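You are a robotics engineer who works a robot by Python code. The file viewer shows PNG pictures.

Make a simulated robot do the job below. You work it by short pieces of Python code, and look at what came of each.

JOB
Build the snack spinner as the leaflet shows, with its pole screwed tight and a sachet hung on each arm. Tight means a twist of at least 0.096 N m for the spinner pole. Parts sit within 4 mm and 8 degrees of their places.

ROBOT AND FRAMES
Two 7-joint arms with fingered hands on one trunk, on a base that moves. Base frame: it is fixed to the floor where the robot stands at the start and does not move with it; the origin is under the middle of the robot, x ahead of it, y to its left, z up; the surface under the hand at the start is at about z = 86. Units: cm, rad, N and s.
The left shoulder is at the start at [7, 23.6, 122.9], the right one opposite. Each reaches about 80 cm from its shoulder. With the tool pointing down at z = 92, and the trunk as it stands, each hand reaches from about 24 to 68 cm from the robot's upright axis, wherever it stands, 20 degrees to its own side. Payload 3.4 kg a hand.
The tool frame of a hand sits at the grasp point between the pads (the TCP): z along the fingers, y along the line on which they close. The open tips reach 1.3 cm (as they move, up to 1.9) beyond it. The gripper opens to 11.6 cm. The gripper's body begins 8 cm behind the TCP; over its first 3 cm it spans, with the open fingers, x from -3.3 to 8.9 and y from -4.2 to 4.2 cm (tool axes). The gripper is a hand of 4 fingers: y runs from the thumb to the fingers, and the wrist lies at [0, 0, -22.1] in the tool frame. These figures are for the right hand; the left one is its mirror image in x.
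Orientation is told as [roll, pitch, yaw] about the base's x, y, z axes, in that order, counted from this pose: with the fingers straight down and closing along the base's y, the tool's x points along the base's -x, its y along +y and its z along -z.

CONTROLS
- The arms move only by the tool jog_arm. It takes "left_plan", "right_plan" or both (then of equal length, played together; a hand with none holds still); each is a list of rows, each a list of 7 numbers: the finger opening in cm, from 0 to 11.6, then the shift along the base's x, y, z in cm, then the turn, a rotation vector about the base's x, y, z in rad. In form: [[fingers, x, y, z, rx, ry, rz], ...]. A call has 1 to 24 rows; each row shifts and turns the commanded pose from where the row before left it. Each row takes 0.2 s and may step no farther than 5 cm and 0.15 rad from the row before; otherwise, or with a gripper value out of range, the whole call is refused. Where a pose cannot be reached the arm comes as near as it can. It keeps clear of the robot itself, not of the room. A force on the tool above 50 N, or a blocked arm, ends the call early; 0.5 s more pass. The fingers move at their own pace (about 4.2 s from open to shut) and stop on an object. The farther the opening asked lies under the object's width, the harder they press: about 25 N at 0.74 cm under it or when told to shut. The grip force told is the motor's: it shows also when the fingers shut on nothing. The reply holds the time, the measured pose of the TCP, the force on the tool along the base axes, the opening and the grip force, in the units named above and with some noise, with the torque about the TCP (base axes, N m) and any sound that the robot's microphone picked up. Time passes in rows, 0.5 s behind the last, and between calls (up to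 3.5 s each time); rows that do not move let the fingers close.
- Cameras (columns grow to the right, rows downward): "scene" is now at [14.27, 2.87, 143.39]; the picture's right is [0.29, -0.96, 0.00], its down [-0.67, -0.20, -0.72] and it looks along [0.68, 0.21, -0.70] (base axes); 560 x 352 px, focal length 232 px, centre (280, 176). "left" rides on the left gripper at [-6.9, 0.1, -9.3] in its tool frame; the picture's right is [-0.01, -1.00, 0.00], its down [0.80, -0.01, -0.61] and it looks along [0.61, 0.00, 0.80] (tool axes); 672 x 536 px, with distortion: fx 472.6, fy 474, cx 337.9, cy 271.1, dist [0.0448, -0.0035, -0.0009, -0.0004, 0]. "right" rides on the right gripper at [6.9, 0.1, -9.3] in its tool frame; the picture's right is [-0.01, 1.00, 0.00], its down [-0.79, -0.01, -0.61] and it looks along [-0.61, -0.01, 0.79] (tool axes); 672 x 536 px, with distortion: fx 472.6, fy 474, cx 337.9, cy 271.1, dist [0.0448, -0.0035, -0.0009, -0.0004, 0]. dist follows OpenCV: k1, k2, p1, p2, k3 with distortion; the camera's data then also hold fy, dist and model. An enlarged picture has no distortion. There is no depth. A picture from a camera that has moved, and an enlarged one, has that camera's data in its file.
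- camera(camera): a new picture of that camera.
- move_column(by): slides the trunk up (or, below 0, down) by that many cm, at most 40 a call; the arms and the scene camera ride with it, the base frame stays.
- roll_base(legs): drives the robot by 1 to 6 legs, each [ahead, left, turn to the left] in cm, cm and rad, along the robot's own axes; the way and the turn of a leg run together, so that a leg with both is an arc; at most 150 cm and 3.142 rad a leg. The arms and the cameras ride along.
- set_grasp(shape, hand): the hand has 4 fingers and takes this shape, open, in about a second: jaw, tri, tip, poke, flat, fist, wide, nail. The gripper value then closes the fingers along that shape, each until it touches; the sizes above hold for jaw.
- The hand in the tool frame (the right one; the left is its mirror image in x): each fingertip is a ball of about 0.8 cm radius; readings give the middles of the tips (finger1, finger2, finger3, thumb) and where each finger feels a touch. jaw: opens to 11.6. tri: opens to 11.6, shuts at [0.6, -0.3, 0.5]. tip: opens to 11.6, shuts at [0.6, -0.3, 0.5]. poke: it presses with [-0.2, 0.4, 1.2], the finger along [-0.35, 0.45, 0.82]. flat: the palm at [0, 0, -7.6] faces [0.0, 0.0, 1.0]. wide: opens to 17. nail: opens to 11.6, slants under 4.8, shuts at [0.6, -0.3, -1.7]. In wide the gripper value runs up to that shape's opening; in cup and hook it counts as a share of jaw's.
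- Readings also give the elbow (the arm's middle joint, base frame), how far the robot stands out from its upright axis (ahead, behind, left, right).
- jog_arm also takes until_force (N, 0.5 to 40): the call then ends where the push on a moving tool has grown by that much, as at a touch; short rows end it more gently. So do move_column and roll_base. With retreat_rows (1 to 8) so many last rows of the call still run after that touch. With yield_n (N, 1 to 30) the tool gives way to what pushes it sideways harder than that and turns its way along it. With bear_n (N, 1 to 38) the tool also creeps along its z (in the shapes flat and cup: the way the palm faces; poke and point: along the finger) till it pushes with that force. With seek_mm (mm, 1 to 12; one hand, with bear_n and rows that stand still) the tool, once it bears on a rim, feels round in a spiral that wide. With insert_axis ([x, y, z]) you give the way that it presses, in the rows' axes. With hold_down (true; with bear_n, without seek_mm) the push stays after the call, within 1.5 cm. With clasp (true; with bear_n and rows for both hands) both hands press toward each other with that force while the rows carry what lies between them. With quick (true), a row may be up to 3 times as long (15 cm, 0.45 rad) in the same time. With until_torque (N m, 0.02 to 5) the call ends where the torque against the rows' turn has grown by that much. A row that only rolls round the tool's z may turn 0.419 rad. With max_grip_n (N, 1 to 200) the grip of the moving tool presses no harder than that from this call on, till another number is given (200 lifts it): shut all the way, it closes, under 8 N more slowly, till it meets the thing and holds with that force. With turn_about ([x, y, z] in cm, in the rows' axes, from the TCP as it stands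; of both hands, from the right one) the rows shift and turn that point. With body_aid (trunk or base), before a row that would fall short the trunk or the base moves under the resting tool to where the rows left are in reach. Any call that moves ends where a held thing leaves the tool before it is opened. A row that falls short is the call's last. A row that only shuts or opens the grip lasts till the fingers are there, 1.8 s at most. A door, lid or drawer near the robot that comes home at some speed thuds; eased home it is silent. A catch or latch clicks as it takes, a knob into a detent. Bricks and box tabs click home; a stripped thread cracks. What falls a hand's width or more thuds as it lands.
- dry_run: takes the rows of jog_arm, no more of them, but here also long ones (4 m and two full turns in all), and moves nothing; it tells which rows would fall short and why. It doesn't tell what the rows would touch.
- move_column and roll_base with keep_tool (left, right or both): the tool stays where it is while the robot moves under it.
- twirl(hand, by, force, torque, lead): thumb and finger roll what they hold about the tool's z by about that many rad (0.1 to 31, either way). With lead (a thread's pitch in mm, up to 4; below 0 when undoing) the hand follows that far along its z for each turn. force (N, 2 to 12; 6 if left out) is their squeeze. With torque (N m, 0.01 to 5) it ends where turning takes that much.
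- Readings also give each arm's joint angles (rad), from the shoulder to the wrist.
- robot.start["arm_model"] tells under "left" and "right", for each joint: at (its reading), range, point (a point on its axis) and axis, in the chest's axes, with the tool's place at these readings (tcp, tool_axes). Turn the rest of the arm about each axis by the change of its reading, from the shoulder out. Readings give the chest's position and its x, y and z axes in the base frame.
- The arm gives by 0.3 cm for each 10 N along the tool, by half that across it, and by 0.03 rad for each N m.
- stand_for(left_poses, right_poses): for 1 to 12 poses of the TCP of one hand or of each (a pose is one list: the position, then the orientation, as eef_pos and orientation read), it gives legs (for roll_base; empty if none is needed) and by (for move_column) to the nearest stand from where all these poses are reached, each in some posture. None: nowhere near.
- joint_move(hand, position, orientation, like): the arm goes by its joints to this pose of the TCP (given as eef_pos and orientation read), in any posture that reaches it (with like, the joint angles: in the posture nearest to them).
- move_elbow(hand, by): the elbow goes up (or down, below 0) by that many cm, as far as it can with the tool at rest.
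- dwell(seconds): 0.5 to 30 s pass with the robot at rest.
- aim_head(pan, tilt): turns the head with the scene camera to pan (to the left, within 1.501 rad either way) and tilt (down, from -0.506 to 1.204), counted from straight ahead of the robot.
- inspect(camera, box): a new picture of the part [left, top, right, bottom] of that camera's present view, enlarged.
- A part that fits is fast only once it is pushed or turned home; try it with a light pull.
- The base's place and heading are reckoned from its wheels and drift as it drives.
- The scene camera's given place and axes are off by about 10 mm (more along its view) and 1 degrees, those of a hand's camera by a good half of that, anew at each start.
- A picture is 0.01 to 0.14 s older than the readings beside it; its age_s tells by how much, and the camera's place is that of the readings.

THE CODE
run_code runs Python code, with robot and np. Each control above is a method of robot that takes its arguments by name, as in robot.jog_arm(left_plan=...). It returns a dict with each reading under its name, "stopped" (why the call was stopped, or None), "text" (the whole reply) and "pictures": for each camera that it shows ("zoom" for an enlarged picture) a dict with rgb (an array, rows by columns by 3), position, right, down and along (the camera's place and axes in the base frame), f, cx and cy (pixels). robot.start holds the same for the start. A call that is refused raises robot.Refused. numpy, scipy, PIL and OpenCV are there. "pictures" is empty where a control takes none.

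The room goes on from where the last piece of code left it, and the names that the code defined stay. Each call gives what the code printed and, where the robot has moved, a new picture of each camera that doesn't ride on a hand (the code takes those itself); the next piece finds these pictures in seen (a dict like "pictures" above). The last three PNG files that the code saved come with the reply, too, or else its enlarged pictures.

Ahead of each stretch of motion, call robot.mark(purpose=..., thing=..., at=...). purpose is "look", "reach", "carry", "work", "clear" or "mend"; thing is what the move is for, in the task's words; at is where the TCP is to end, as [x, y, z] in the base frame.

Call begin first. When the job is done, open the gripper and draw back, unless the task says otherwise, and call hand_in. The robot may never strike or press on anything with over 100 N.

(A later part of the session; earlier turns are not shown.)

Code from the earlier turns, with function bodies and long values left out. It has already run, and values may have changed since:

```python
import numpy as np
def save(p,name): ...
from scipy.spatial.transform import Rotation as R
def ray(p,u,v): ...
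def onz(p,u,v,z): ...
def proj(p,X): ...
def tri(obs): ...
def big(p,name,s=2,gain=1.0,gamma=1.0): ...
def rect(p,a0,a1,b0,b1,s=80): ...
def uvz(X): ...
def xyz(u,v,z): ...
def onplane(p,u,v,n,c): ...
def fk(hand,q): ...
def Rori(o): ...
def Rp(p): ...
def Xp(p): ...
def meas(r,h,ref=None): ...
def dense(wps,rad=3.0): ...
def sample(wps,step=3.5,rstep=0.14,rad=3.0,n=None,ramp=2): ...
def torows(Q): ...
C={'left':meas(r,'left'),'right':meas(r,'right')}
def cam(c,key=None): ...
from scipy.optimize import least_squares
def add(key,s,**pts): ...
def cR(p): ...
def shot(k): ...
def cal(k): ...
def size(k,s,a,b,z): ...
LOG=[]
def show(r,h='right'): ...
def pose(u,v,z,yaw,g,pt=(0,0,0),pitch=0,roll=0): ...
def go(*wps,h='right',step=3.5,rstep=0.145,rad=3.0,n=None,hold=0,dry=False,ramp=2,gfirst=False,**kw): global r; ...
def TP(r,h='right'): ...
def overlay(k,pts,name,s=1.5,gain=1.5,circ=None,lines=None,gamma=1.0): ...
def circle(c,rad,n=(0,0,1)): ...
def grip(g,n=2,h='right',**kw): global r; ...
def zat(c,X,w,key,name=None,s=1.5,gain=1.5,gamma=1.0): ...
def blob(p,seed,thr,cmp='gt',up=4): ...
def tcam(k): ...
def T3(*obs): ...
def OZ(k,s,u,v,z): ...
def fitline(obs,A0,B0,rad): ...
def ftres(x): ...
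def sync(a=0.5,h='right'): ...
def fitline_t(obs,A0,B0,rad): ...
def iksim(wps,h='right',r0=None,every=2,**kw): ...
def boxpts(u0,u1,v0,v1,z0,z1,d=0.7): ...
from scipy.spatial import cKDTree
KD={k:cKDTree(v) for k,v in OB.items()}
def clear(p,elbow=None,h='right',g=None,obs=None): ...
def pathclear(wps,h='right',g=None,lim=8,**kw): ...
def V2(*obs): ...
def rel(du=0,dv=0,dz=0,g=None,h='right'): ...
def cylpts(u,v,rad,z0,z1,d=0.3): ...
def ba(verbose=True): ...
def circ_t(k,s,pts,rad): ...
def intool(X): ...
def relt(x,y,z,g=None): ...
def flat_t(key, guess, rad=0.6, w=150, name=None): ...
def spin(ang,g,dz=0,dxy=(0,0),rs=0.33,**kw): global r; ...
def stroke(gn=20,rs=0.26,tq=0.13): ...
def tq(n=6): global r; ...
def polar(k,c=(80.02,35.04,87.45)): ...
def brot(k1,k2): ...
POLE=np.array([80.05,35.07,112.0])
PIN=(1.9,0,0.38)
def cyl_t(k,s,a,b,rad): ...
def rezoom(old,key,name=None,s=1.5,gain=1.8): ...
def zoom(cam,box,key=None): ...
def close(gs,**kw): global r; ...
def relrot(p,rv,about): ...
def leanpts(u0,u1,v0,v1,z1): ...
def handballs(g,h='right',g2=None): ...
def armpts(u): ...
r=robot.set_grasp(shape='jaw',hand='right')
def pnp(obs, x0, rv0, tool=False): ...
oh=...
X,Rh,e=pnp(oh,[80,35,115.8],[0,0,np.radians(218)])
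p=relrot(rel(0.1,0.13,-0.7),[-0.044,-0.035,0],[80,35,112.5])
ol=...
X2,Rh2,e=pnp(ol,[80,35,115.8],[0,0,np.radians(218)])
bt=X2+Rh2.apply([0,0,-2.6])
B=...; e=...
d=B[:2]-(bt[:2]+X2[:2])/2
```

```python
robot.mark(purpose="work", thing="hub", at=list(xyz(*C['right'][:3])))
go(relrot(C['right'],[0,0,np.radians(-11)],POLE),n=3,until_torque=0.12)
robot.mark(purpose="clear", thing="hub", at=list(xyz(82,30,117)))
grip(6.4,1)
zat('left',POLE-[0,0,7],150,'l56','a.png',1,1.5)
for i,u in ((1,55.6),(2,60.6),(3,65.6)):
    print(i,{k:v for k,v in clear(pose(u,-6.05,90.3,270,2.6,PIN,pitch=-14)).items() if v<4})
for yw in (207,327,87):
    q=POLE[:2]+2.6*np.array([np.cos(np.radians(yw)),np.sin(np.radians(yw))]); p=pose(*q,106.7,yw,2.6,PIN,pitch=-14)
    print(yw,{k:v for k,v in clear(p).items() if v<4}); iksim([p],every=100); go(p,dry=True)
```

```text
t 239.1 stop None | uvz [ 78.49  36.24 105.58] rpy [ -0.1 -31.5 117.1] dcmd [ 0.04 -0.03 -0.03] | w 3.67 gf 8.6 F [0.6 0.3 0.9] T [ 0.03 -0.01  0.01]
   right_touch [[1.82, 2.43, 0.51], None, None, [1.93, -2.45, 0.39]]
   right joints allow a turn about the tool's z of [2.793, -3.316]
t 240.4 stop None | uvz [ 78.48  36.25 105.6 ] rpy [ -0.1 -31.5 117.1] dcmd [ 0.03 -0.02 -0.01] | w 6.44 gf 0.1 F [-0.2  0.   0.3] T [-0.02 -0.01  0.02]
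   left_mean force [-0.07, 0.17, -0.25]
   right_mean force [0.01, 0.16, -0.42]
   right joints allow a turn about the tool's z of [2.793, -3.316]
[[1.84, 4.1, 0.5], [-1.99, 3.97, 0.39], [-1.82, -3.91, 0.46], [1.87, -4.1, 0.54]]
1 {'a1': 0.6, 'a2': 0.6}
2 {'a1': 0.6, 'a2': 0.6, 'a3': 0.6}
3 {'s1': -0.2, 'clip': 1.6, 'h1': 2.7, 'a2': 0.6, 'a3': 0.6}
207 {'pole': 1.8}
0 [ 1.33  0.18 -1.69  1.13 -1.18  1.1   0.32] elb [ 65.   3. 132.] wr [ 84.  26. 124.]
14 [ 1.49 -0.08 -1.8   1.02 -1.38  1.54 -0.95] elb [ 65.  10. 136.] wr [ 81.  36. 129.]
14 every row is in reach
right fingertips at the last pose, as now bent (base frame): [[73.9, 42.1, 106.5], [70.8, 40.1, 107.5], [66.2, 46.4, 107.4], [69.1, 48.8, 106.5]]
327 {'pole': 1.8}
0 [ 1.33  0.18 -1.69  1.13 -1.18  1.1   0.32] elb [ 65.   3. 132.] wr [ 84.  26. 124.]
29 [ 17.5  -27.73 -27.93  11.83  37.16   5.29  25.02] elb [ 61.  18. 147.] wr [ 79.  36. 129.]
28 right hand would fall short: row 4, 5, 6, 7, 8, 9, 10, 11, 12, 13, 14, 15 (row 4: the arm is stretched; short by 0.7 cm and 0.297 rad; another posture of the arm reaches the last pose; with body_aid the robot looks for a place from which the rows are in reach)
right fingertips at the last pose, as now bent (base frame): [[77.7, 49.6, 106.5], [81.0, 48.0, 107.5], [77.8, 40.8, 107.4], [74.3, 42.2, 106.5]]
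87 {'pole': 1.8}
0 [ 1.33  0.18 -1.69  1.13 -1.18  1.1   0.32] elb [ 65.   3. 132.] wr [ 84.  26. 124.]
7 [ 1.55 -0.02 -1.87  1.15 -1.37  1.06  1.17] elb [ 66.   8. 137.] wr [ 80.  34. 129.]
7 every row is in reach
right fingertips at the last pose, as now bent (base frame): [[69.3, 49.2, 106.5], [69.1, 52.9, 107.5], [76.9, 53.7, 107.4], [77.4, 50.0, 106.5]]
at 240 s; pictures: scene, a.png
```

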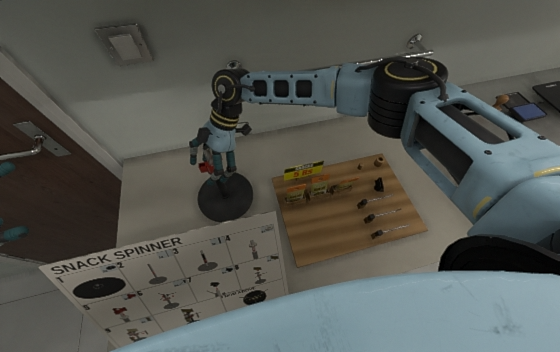

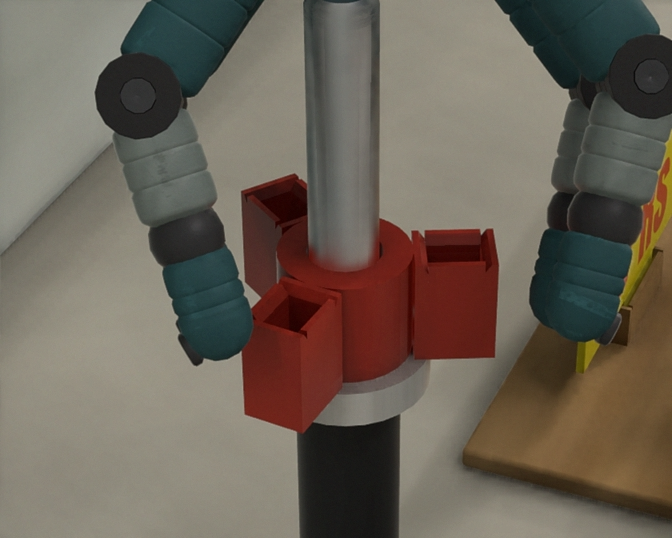

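```python
r=robot.set_grasp(shape='tip',hand='right'); C['right'][6]=11.6
def rotpts(X,az): return R.from_euler('z',az,degrees=True).apply(X)+[POLE[0],POLE[1],0]
def sethub(az): KD['hub']=cKDTree(np.vstack([cylpts(*POLE[:2],1.56,103,105.6)]+[rotpts(boxpts(1.5,3.43,-.73,.73,103,105.6,.3),az+k*120) for k in range(3)]))
sethub(207)
W=[rel(dz=10.5,g=7),pose(72,16,114,165,4,pitch=-20),pose(56,-5,101,268,2.8,PIN,pitch=-14),pose(55.62,-6.05,93.6,270,2.8,PIN,pitch=-14)]
pathclear(W,lim=6); iksim(W,every=5)
robot.mark(purpose="reach", thing="arm", at=list(xyz(55.6,-7.8,91)))
go(*W,step=3.8,rstep=0.2,quick=True,rad=4,hold=1)
big(cam('right','R57'),'a.png',1.5,1.8)
zat('left',POLE-[0,0,7],112,'l57','b.png',1.5,1.5); zat('scene',POLE-[0,0,7],93,'s57','c.png',2,1.5)
```

```text
{'pole': (0.7, 0), 'a1': (1.9, 75), 'a2': (2.3, 75), 'hub': (2.1, 0)} 76
0 [ 1.33  0.18 -1.69  1.13 -1.18  1.1   0.32] elb [ 65.   3. 132.] wr [ 84.  26. 124.]
5 [ 1.52  0.32 -1.62  1.34 -1.11  1.32  0.29] elb [ 65.  -1. 137.] wr [ 84.  23. 135.]
10 [ 1.56  0.69 -1.69  1.71 -1.25  1.55 -0.3 ] elb [ 61. -10. 138.] wr [ 79.  14. 135.]
15 [ 1.53  0.94 -1.8   2.05 -1.51  1.59 -0.88] elb [ 57. -15. 137.] wr [ 72.  10. 130.]
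20 [ 1.49  1.31 -2.    2.37 -1.95  1.51 -1.54] elb [ 48. -21. 137.] wr [ 62.   4. 126.]
25 [ 1.32  1.5  -2.23  2.31 -2.43  1.18 -2.01] elb [ 42. -22. 136.] wr [ 56.  -2. 117.]
26 [ 1.3   1.47 -2.25  2.27 -2.45  1.15 -2.  ] elb [ 43. -22. 136.] wr [ 56.  -2. 116.]
t 246.8 stop None | uvz [55.34 -8.2  94.5 ] rpy [ -0.4 -13.8 269.9] dcmd [-0.28 -0.4   0.07] | w 2.81 gf 0.1 F [ 0.6  0.4 -0.8] T [0.01 0.01 0.  ]
   right joints allow a turn about the tool's z of [4.887, -1.047]
at 247 s; pictures: scene, a.png, b.png, c.png
```

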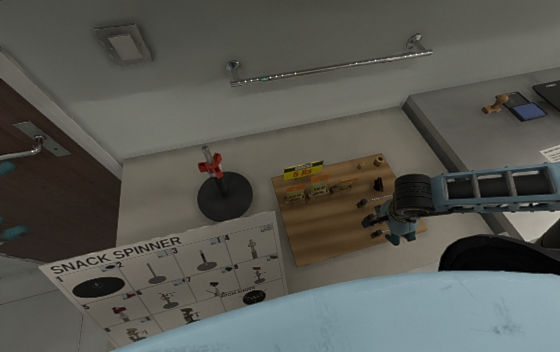

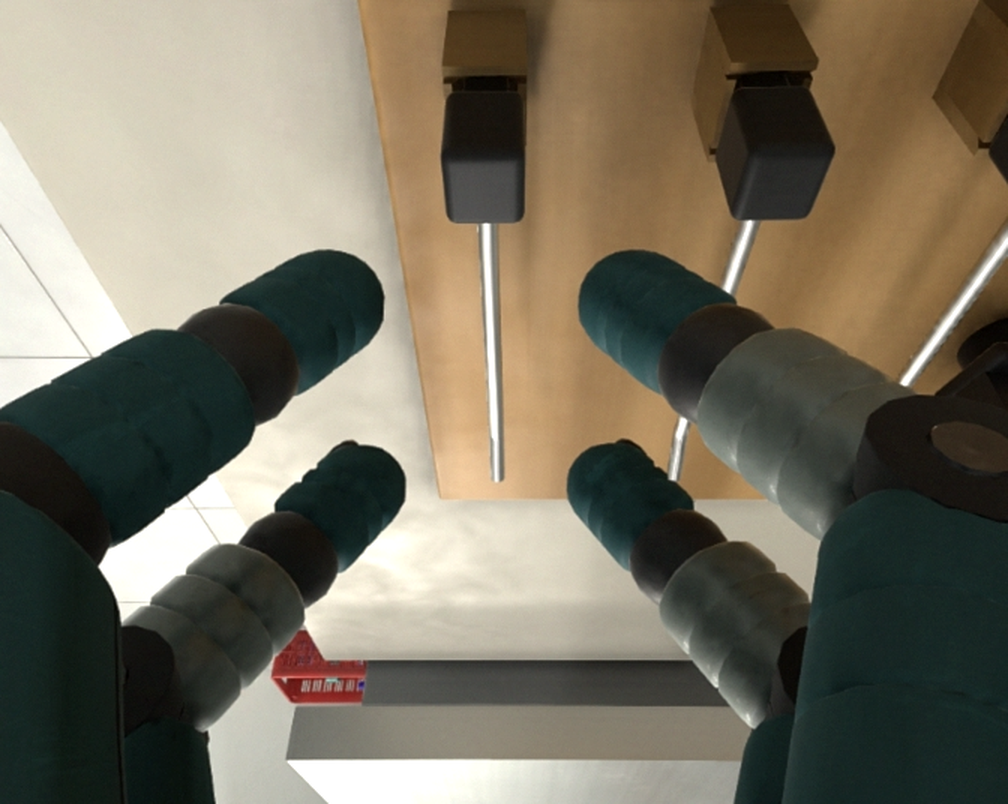

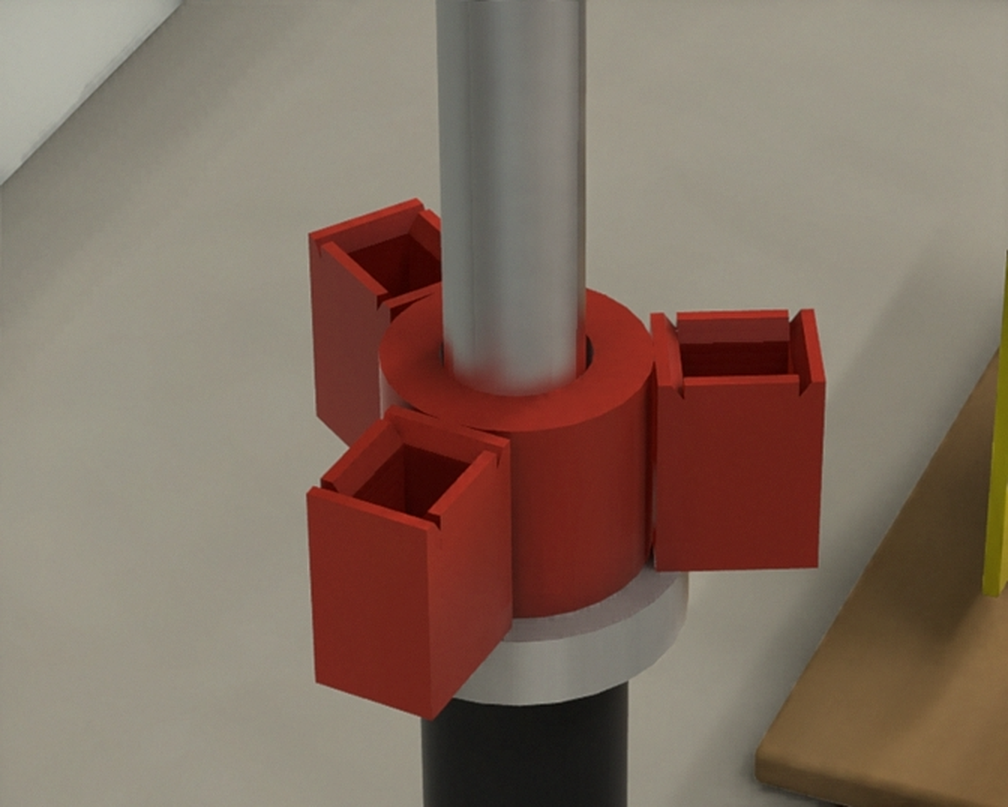

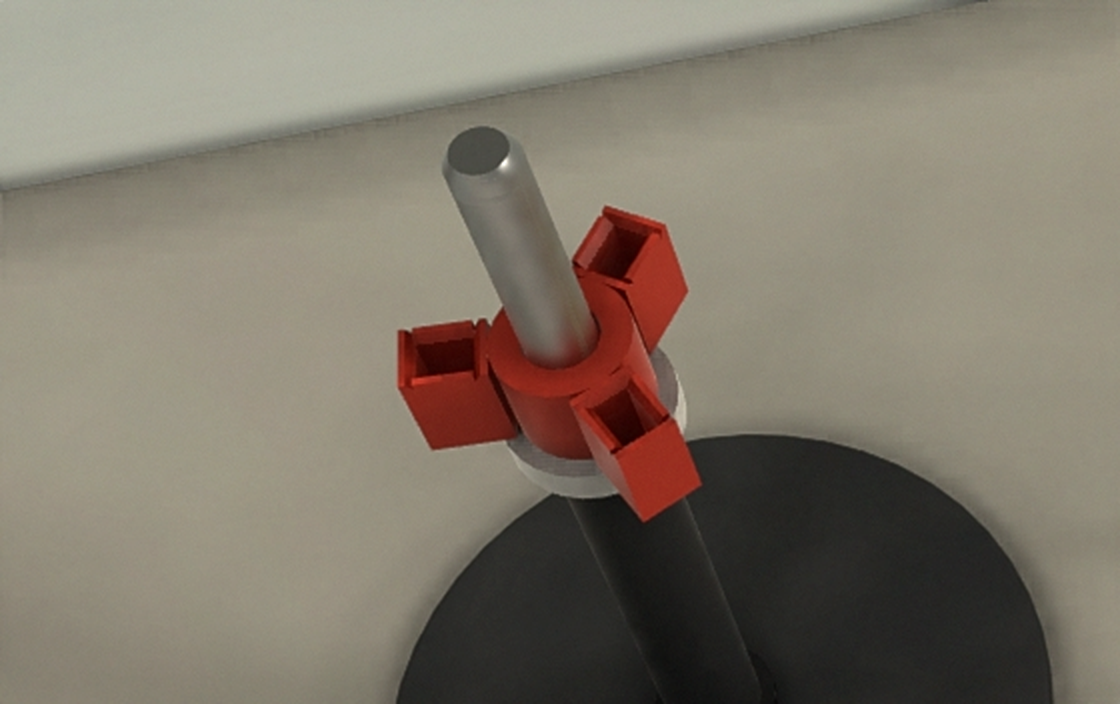

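```python
big(zoom('right',[270,0,570,240],'r57'),'a.png',1.5,2.2)
add('R57',1.5,tip1=(498,480)); ba(['tip1'])
def calo(k):
    p=cal(k); p['position']=p['position']+[0.6,0.28,0]; return p
for n,a,b,c in (('root',(400,106),(206,264),(897,599)),('bend',(104,155),(372,285),(1067,552)),('tip',(45,168),(408,283),(1103,542))):
    X,e=tri([(calo('r0arms'),*a),(calo('s0arms'),*b),(cal('s3a'),c[0]/2,c[1]/2)]); print(n,uvz(X),e)
def hubm(k,x,y,z): return tuple(R.from_euler('z',120*k,degrees=True).apply([x,y,z]))
oh=[('l57',1.5,u,v,hubm(*m)) for u,v,m in [(826,381,(0,3.43,-.735,0)),(814,309,(0,3.43,.735,0)),(819,567,(0,3.43,-.735,-2.6)),(307,492,(2,3.43,-.735,0)),(428,532,(2,3.43,.735,0)),(316,683,(2,3.43,-.735,-2.6)),(430,719,(2,3.43,.735,-2.6)),(308,233,(1,3.43,.735,0)),(416,198,(1,3.43,-.735,0))]]
oh+=[('s57',2,u,v,hubm(*m)) for u,v,m in [(643,521,(0,3.43,-.735,-2.6)),(702,483,(0,3.43,.735,-2.6)),(433,449,(2,3.43,.735,-2.6)),(398,331,(2,3.43,-.735,0)),(607,206,(1,3.43,.735,0)),(665,224,(1,3.43,-.735,0)),(689,291,(1,3.43,-.735,-2.6))]]
Xh,Rh,e=pnp(oh,[80,35,105.6],[0,0,np.radians(207)]); print(Xh,Rh.as_euler('zyx',degrees=True),e)
print('pole',V2(('l57',1.5,511.5,10),('s57',2,479,151)))
```

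```text
cam [ 6.99   0.453 -8.865] [0.0019, 0.0033, -0.0031] rms 0.89 outl []
tip1 [ 55.52 -16.08  90.41] [0.06 0.06 0.1 ]
root [55.843 -6.576 91.547] [0.64, 0.25, 0.58]
bend [ 55.91  -13.933  91.311] [0.63, 0.21, 0.55]
tip [ 55.924 -15.408  91.595] [0.62, 0.16, 0.6]
[ 79.909  35.015 105.687] [-154.355    0.051    0.308] [ 0.3 -0.   0.2 -0.4 -0.8  0.4 -0.2  0.3 -0.7 -1.5 -0.4 -0.4  1.   1.
 -0.4 -0.4 -0.6 -0.9  0.9  1.2 -0.   1.6 -0.1  1.7  0.2  0.6 -0.4  0.6
  0.4  1.   0.3  1. ]
pole [79.938 35.   ]
at 247 s; pictures: a.png
```

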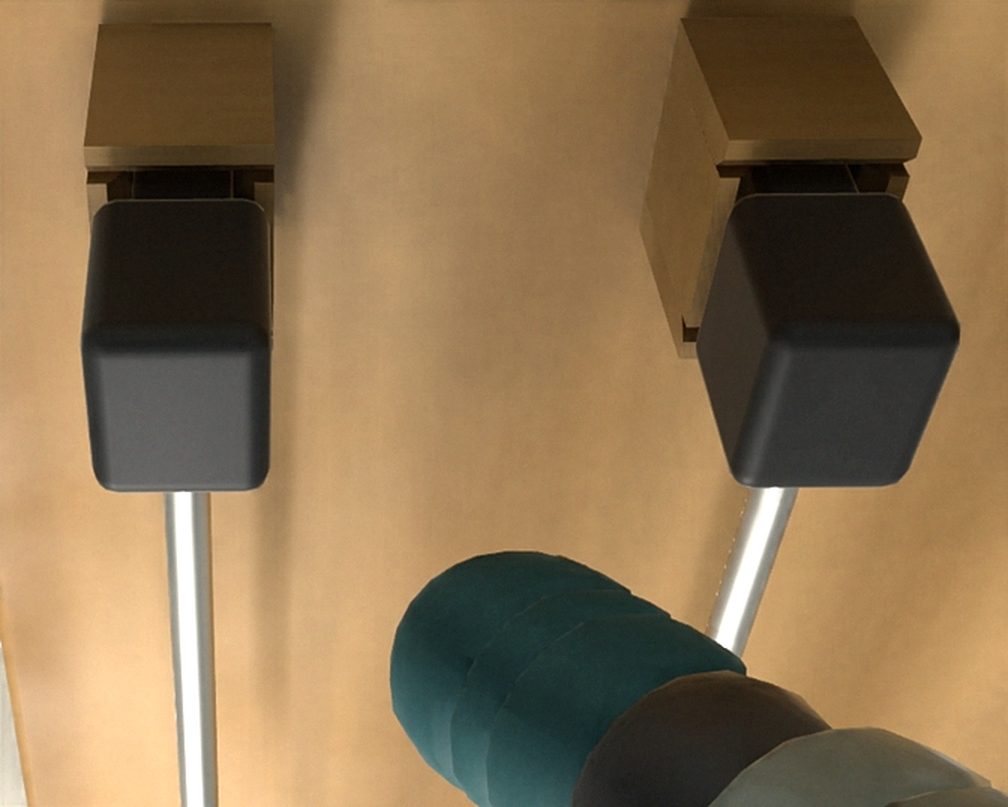

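```python
add('r0arms',1,root1=(400,106),bend1=(104,155),root2=(398,296),root3=(396,457)); add('r1arms',1,root1=(376,67),bend1=(98,112),root2=(382,257),root3=(388,426))
add('s0arms',1,root1=(206,264),bend1=(372,285)); add('s3a',2,bend1=(1067,552))
add('r57',1.5,h2bl=(681,18),h2br=(854,16),h2tl=(726,140),h2tr=(921,138),h1bl=(99,24),h1tl=(84,146))
add('l38',1.5,h2bl=(917,527),h2br=(839,512),h2tl=(946,430)); add('s38',2,h2bl=(775,640),h2tl=(803,611),h2br=(751,586)); add('s3a',2,h1bl=(822,656))
ba(['root1','bend1','tip1','root2','root3','tip2','tip3','h2bl','h2br','h2tl','h1bl'])
for z in (91.1,91.3,91.5):
    print(z,[np.round(OZ('r57',1.5,*q,z-0.1),2) for q in ((81,340),(272,340),(91,470),(270,470),(180,492),(960,335))])
    print('  ',[np.round(OZ('r39a',1.5,*q,z-0.1),2) for q in ((790,345),(760,85),(520,503))])
```

```text
cam [ 6.995  0.451 -8.866] [0.0018, 0.0034, -0.0032] rms 0.89 outl []
bend1 [ 55.5  -14.55  90.12] [0.06 0.06 0.14]
h1bl [54.73 -4.98 87.06] [0.05 0.19 0.45]
h2bl [59.72 -5.04 86.87] [0.1  0.12 0.28]
h2br [61.2  -5.03 86.87] [0.11 0.11 0.26]
h2tl [59.69 -5.03 89.07] [0.11 0.13 0.27]
root1 [55.53 -6.93 90.23] [0.06 0.06 0.15]
root2 [60.62 -6.85 89.98] [0.13 0.11 0.42]
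root3 [65.74 -6.77 89.71] [0.16 0.11 0.37]
tip1 [ 55.53 -16.1   90.39] [0.05 0.06 0.1 ]
tip2 [ 60.56 -16.08  90.33] [0.05 0.05 0.1 ]
tip3 [ 65.55 -16.04  90.32] [0.05 0.05 0.1 ]
91.1 [array([54.78, -5.54, 91.  ]), array([56.16, -5.54, 91.  ]), array([54.77, -6.66, 91.  ]), array([56.16, -6.66, 91.  ]), array([55.45, -6.87, 91.  ]), array([61.12, -5.52, 91.  ])]
   [array([59.89, -6.22, 91.  ]), array([60.49, -6.91, 91.  ]), array([60.51, -5.45, 91.  ])]
91.3 [array([54.8 , -5.41, 91.2 ]), array([56.16, -5.42, 91.2 ]), array([54.79, -6.51, 91.2 ]), array([56.16, -6.52, 91.2 ]), array([55.46, -6.72, 91.2 ]), array([61.02, -5.4 , 91.2 ])]
   [array([60.  , -6.24, 91.2 ]), array([60.59, -6.91, 91.2 ]), array([60.61, -5.48, 91.2 ])]
91.5 [array([54.82, -5.29, 91.4 ]), array([56.15, -5.3 , 91.4 ]), array([54.81, -6.37, 91.4 ]), array([56.15, -6.37, 91.4 ]), array([55.47, -6.57, 91.4 ]), array([60.92, -5.28, 91.4 ])]
   [array([60.11, -6.26, 91.4 ]), array([60.69, -6.91, 91.4 ]), array([60.71, -5.51, 91.4 ])]
at 247 s; pictures: none, as the robot has not moved
```

```python
sync(0.8)
go(pose(55.48,-6.12,90.3,270,2.4,PIN,pitch=-14),step=1.2,hold=1)
close([2.0,1.6,1.2,0.75,0.3,0.3])
big(zoom('right',[170,60,480,380],'r58'),'a.png',1,2)
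robot.mark(purpose="carry", thing="arm", at=list(xyz(76,33,107.5)))
go(rel(dz=4.0),step=0.9,hold=1); print(r['right_fingertips'])
rezoom('r58','r59','b.png',1.5,2)
zat('scene',(55.5,-10,93.5),93,'s59','c.png',2,1.8)
```

```text
t 248.2 stop None | uvz [55.76 -7.59 91.06] rpy [ -0.4 -13.8 269.9] dcmd [ 0.28  0.28 -0.07] | w 2.45 gf 0.1 F [ 0.6 -0.6 -0.5] T [-0.03  0.    0.  ]
   right joints allow a turn about the tool's z of [4.887, -1.047]
t 250.0 stop None | uvz [55.7  -7.62 91.03] rpy [ -0.2 -13.8 270. ] dcmd [ 0.22  0.25 -0.1 ] | w 1.62 gf 25.0 F [-1.2  0.6 -0.2] T [0.04 0.03 0.01]
   left_mean force [0.18, 0.03, -0.17]
   right_mean force [-0.75, -0.02, 0.12]
   right_touch [[1.79, 0.55, 0.21], None, None, [1.89, -0.82, 0.3]]
   right joints allow a turn about the tool's z of [4.887, -1.047]
[[1.92, 1.14, 0.22], [-1.88, 0.44, 0.04], [-1.9, -0.45, 0.02], [1.88, -1.36, 0.34]]
t 251.8 stop None | uvz [55.91 -7.66 94.9 ] rpy [ -0.3 -13.8 270. ] dcmd [ 0.43  0.21 -0.23] | w 1.61 gf 25.4 F [0.7 0.8 0.5] T [0.02 0.04 0.05]
   right_touch [[1.84, 0.6, 0.21], None, None, [1.89, -0.8, 0.29]]
   right joints allow a turn about the tool's z of [4.887, -1.047]
[[1.92, 1.14, 0.22], [-1.88, 0.44, 0.04], [-1.9, -0.45, 0.02], [1.88, -1.36, 0.34]]
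at 252 s; pictures: scene, a.png, b.png, c.png
```

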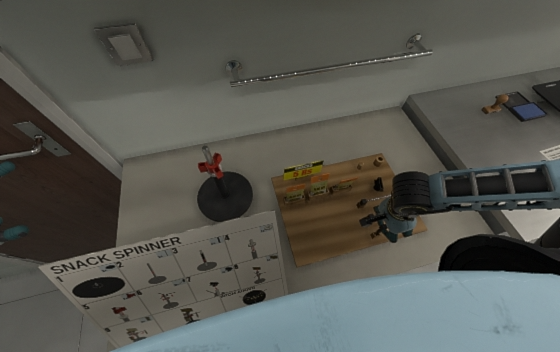

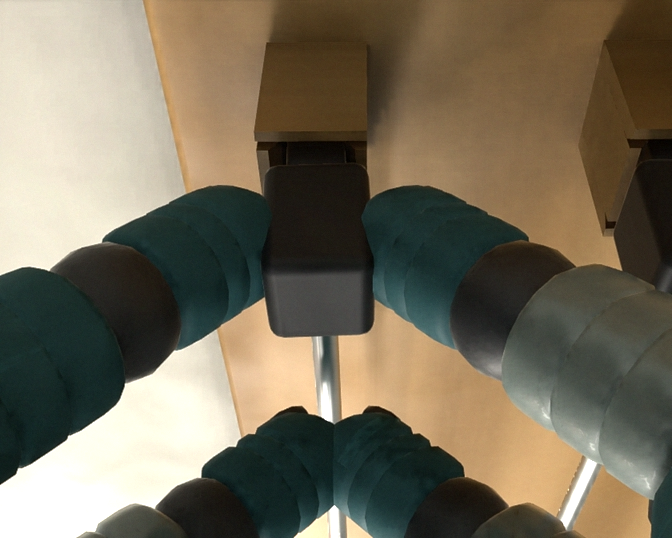

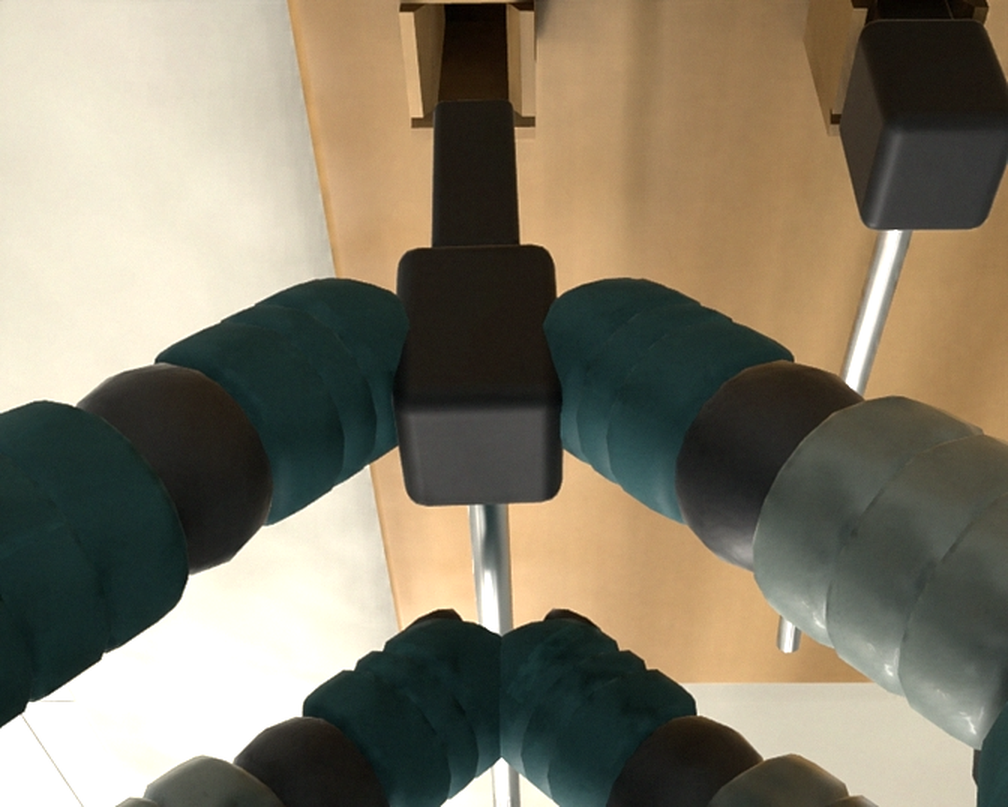

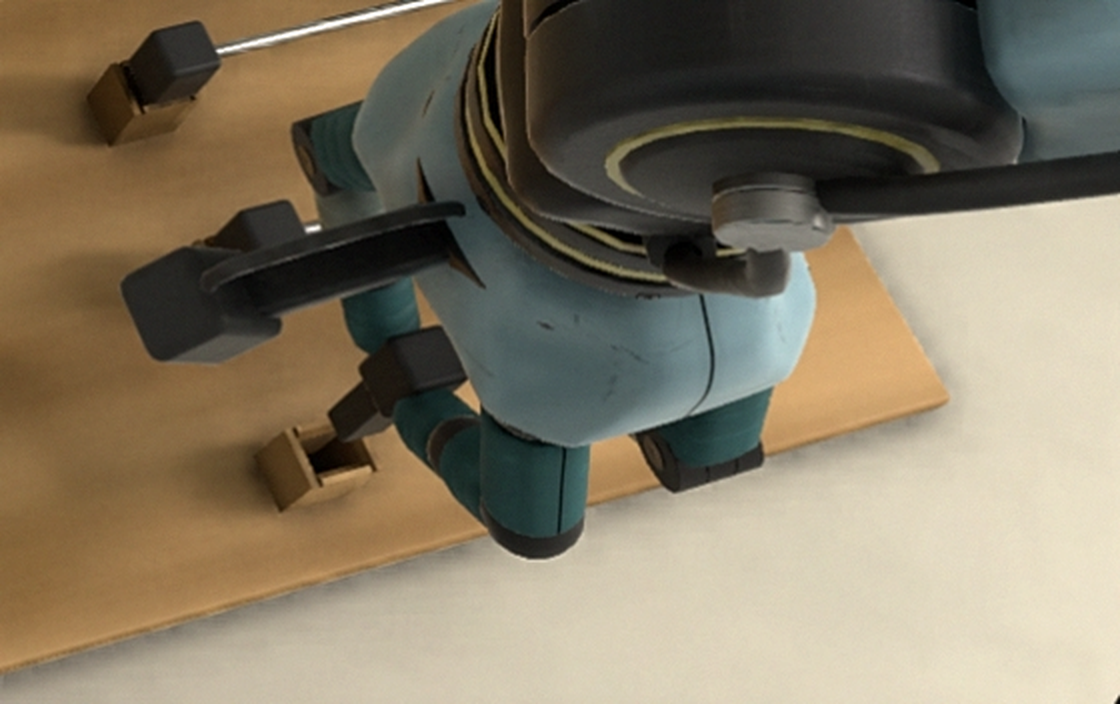

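```python
sync(0.5)
rg=LOG[-2]; x,M=TP(rg); PEG=M.T@(xyz(55.52,-6.02,87.1)-x); print(PEG)
del KD['a1']
def sock(az,rr_=2.5): return POLE[:2]+rr_*np.array([np.cos(np.radians(az)),np.sin(np.radians(az))])
POLE=np.array([80.0,35.08,112.05]); AZ=205.6
W=[rel(3,1,11),pose(*sock(AZ+25,7),111,AZ+6,0.3,PEG,pitch=-14),pose(*sock(AZ),109.5,AZ,0.3,PEG,pitch=-14),pose(*sock(AZ),106.7,AZ,0.3,PEG,pitch=-14)]
pathclear(W,lim=6,g=1.5)
go(*W,step=3.2,rad=5,ramp=3,hold=1)
zat('left',[*sock(AZ),107.5],130,'l60','a.png',1.5,1.8); zat('scene',[*sock(AZ,4),107.5],93,'s60','b.png',2,1.8); big(cam('right','R60'),'c.png',1.5,1.8)
```

```text
[ 2.492 -0.168  3.435]
{'leaf': (5.0, 39), 'pole': (1.2, 57), 'a2': (3.1, 0), 'hub': (3.4, 60)} 61
t 257.1 stop None | uvz [ 76.3   33.15 110.6 ] rpy [ -0.1 -13.6 205.5] dcmd [-0.08 -0.01 -0.04] | w 1.59 gf 25.0 F [-0.9 -0.6 -0.2] T [-0.01 -0.03  0.01]
   right_touch [[1.91, 0.67, 0.17], None, None, [1.98, -0.85, 0.27]]
   right joints allow a turn about the tool's z of [3.84, -2.094]
at 257 s; pictures: scene, a.png, b.png, c.png
```

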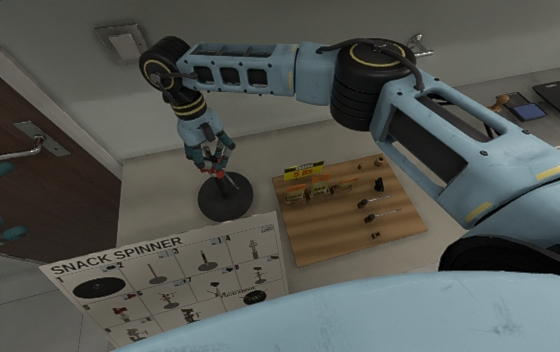

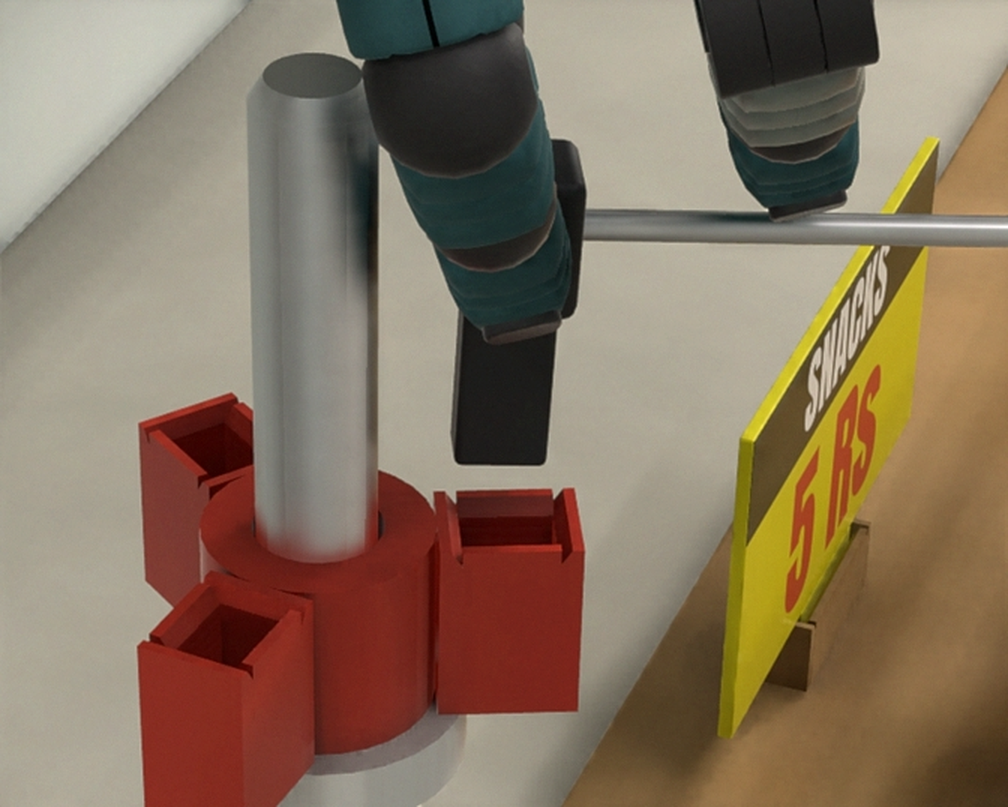

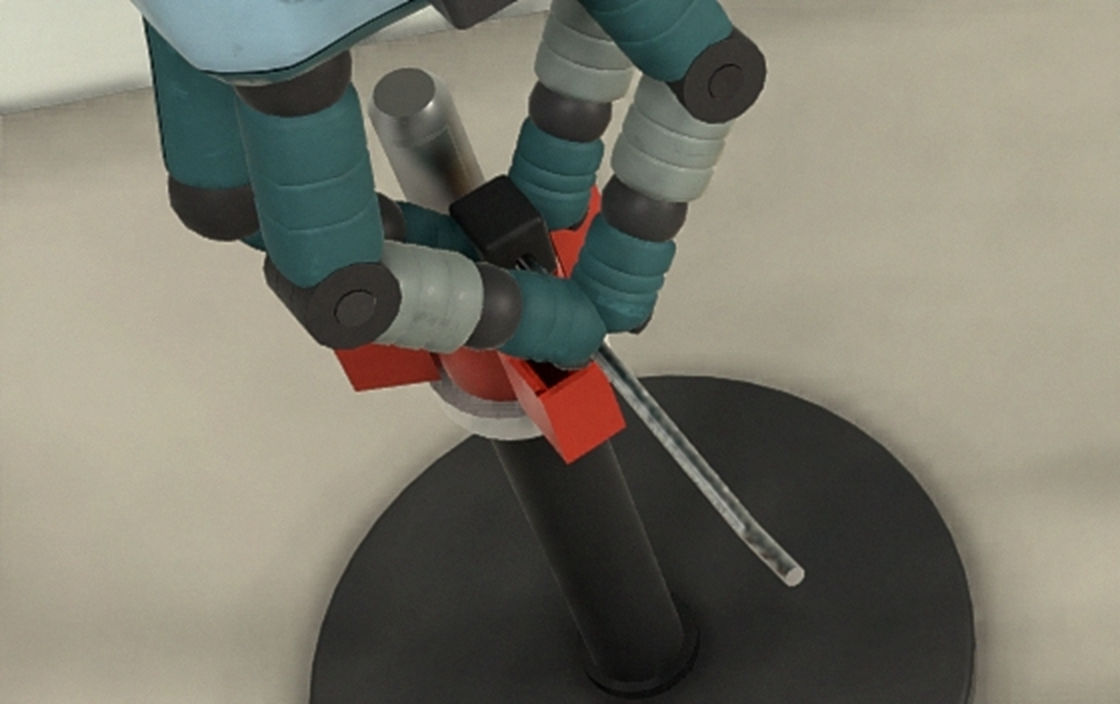

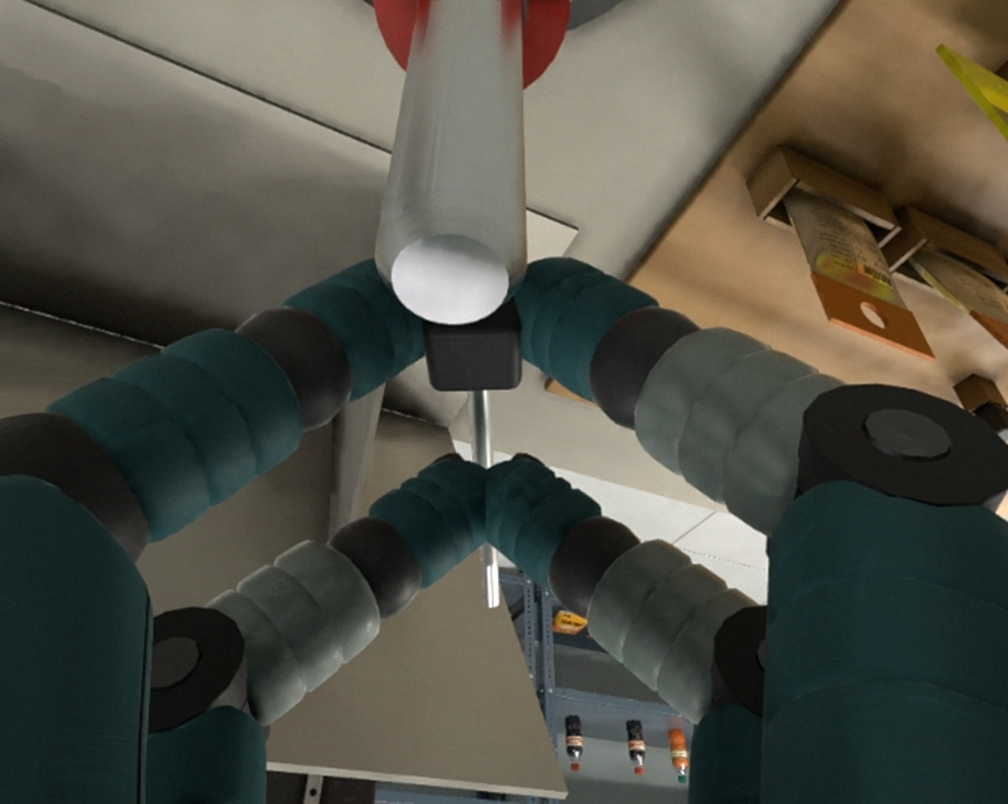

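```python
def tray(k,s,u,v,axis,val):
    o,d=ray(tcam(k),(u+.5)/s-.5,(v+.5)/s-.5); return o+d*(val-o[axis])/d[axis]
pt_=cyl_t('R60',1.5,(391,277),(509,281),0.6); print('pole top',pt_)
x,M=TP(r); up=M.T@np.array([0,0,1.]); print('pole at hub top',pt_-6.4*up, tray('R60',1.5,473,5,2,(pt_-6.4*up)[2]))
print('peg tip',tray('r59',1.5,474.5,102,2,3.3),'block',tray('r59',1.5,477.5,400,2,-0.7),'wire tip',tray('R60',1.5,492,605,0,-7.8))
print('scene: block top',OZ('s60',2,492,207,110.75),'tip',OZ('s60',2,794,575,109.8),'pole',OZ('s60',2,405,92,112.12))
t=np.array([-np.sin(np.radians(AZ)),np.cos(np.radians(AZ))]); print([(OZ('s60',2,*a)-OZ('s60',2,405,92,112.12))[:2]@t for a in ((492,207,110.75),(794,575,109.8))])
```

```text
pole top [ 3.637 -0.154 -2.281]
pole at hub top [ 5.14  -0.142  3.941] [ 5.175 -0.101  3.941]
peg tip [ 3.139 -0.196  3.3  ] block [ 2.088 -0.047 -0.7  ] wire tip [-7.8   -0.03   2.389]
scene: block top [ 77.925  33.865 110.75 ] tip [ 68.98   29.521 109.8  ] pole [ 80.026  34.989 112.12 ]
[np.float64(0.10609527819615619), np.float64(0.1587735429007694)]
at 257 s; pictures: none, as the robot has not moved
```

```python
def rt(az): a=np.radians(az); return np.array([np.cos(a),np.sin(a),0]),np.array([-np.sin(a),np.cos(a),0])
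er,et=rt(AZ); d=0.13*er+0.02*et
p=relrot(rel(d[0],d[1],-0.7),-et*np.radians(2.0),[*sock(AZ),106.0]); p2=p.copy(); p2[2]-=3.1
go(p,p2,step=0.25,rad=0.1,until_force=5,ramp=0)
rezoom('l60','l61','a.png',1.5)
```

```text
t 260.7 stop stopped in row 15 (right hand): the force on the tool changed by as much as was asked; the commanded pose now lies on the row's line, as far along as the tool got | uvz [ 76.58  33.43 107.6 ] rpy [ -0.1 -15.6 205.5] dcmd [0.18 0.28 0.71] | w 1.59 gf 25.0 F [-1.8 -0.2  1.9] T [-0.01 -0.04 -0.01]
   right_touch [[1.9, 0.54, 0.21], None, None, [1.87, -0.84, 0.25]]
   right joints allow a turn about the tool's z of [3.84, -1.92]
   stopped in row 15 (right hand) the force on the tool changed by as much as was asked; the commanded pose now lies on the row's line, as far along as the tool got
at 261 s; pictures: scene, a.png
```

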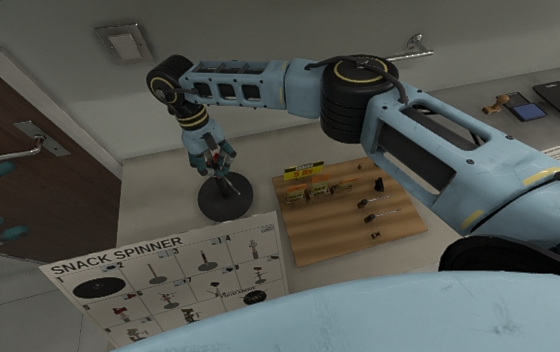

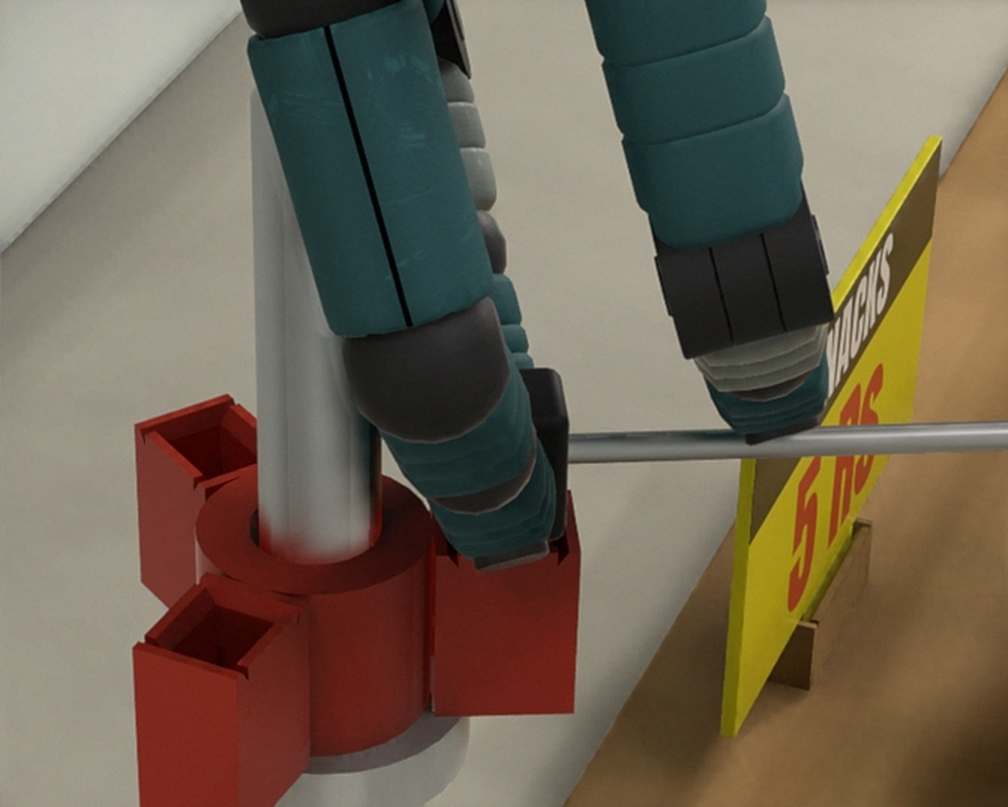

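```python
robot.mark(purpose="work", thing="arm", at=list(xyz(*C['right'][:3])))
def press(n=10,rows=4):
    global r
    r=robot.jog_arm(right_plan=[[C['right'][6],0,0,0,0,0,0]]*rows,bear_n=n,insert_axis=[0,0,-1]); m=show(r); C['right'][:3]=m[:3]
press(10,5)
rezoom('l60','l62','a.png',1.5)
```

```text
t 261.9 stop None | uvz [ 76.46  33.37 107.4 ] rpy [ -0.1 -15.4 205.5] dcmd [-0.12 -0.06 -0.2 ] | w 1.59 gf 24.7 F [-1.6 -0.5  9.5] T [ 0.07 -0.15 -0.01]
   left_mean force [0.22, 0.02, 0.09]
   right_mean force [-1.1, -0.53, 6.35]
   right_touch [[1.89, 0.57, 0.16], None, None, [1.93, -0.85, 0.3]]
   right joints allow a turn about the tool's z of [3.84, -1.92]
at 262 s; pictures: scene, a.png
```

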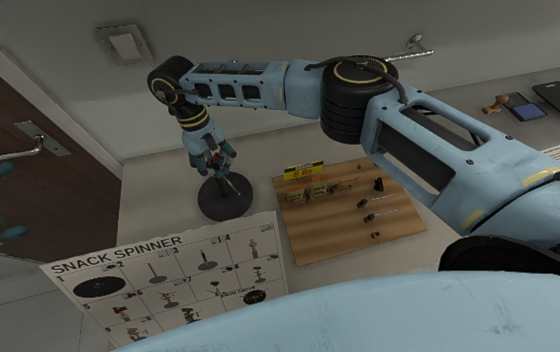

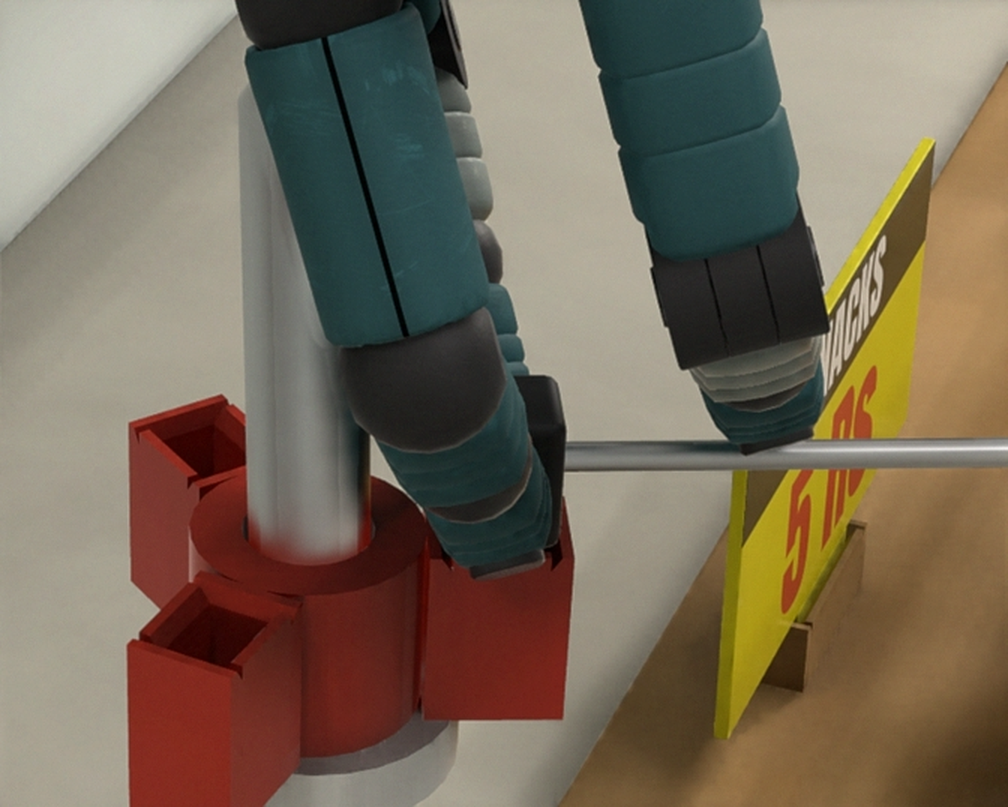

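```python
robot.mark(purpose="clear", thing="arm", at=list(xyz(74,30,115)))
grip(2.8,1)
def setarm(i,az): KD['w%d'%i]=cKDTree(rotpts(np.vstack([boxpts(1.8,3.4,-.7,.7,105.7,107.8,.3),boxpts(3.4,12.7,-.15,.15,106.5,107.2,.3)]),az))
setarm(1,206)
W=[rel(-1,-0.5,8,g=2.8),pose(69,15,112,230,2.8,pitch=-14),pose(60.6,-5.8,101,269,2.6,PIN,pitch=-14),pose(60.55,-6.12,93.3,270,2.5,PIN,pitch=-14)]
pathclear(W,lim=6)
robot.mark(purpose="reach", thing="arm", at=list(xyz(60.55,-7.8,91)))
go(*W,step=3.5,rad=4,ramp=3,hold=1)
big(zoom('right',[170,0,480,250],'r63'),'a.png',1.5,2)
rezoom('l57','l63','b.png',1.5,1.5); zat('scene',POLE-[0,0,7],110,'s63','c.png',2,1.5)
```

```text
t 264.6 stop None | uvz [ 76.53  33.5  107.41] rpy [ -0.1 -15.4 205.5] dcmd [0.07 0.13 0.01] | w 2.84 gf 0.0 F [0.1 0.5 0.5] T [-0.01 -0.02  0.  ]
   left_mean force [0.22, 0.05, 0.13]
   right_mean force [-0.43, -0.45, 0.19]
   right joints allow a turn about the tool's z of [4.014, -1.92]
[[1.93, 2.05, 0.39], [-1.88, 2.11, 0.38], [-1.93, -2.25, 0.41], [1.84, -2.08, 0.39]]
{'leaf': (5.3, 24), 's1': (4.2, 60), 'pole': (1.6, 0), 'a2': (1.6, 62), 'a3': (2.2, 62), 'hub': (0.8, 0), 'w1': (0.7, 0)} 63
t 269.9 stop None | uvz [60.6  -7.88 93.78] rpy [ -0.1 -13.8 270. ] dcmd [ 0.05 -0.01 -0.35] | w 2.45 gf 0.1 F [-0.6  0.3  0.3] T [-0.   -0.03  0.03]
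   right joints allow a turn about the tool's z of [5.061, -0.873]
at 270 s; pictures: scene, a.png, b.png, c.png
```

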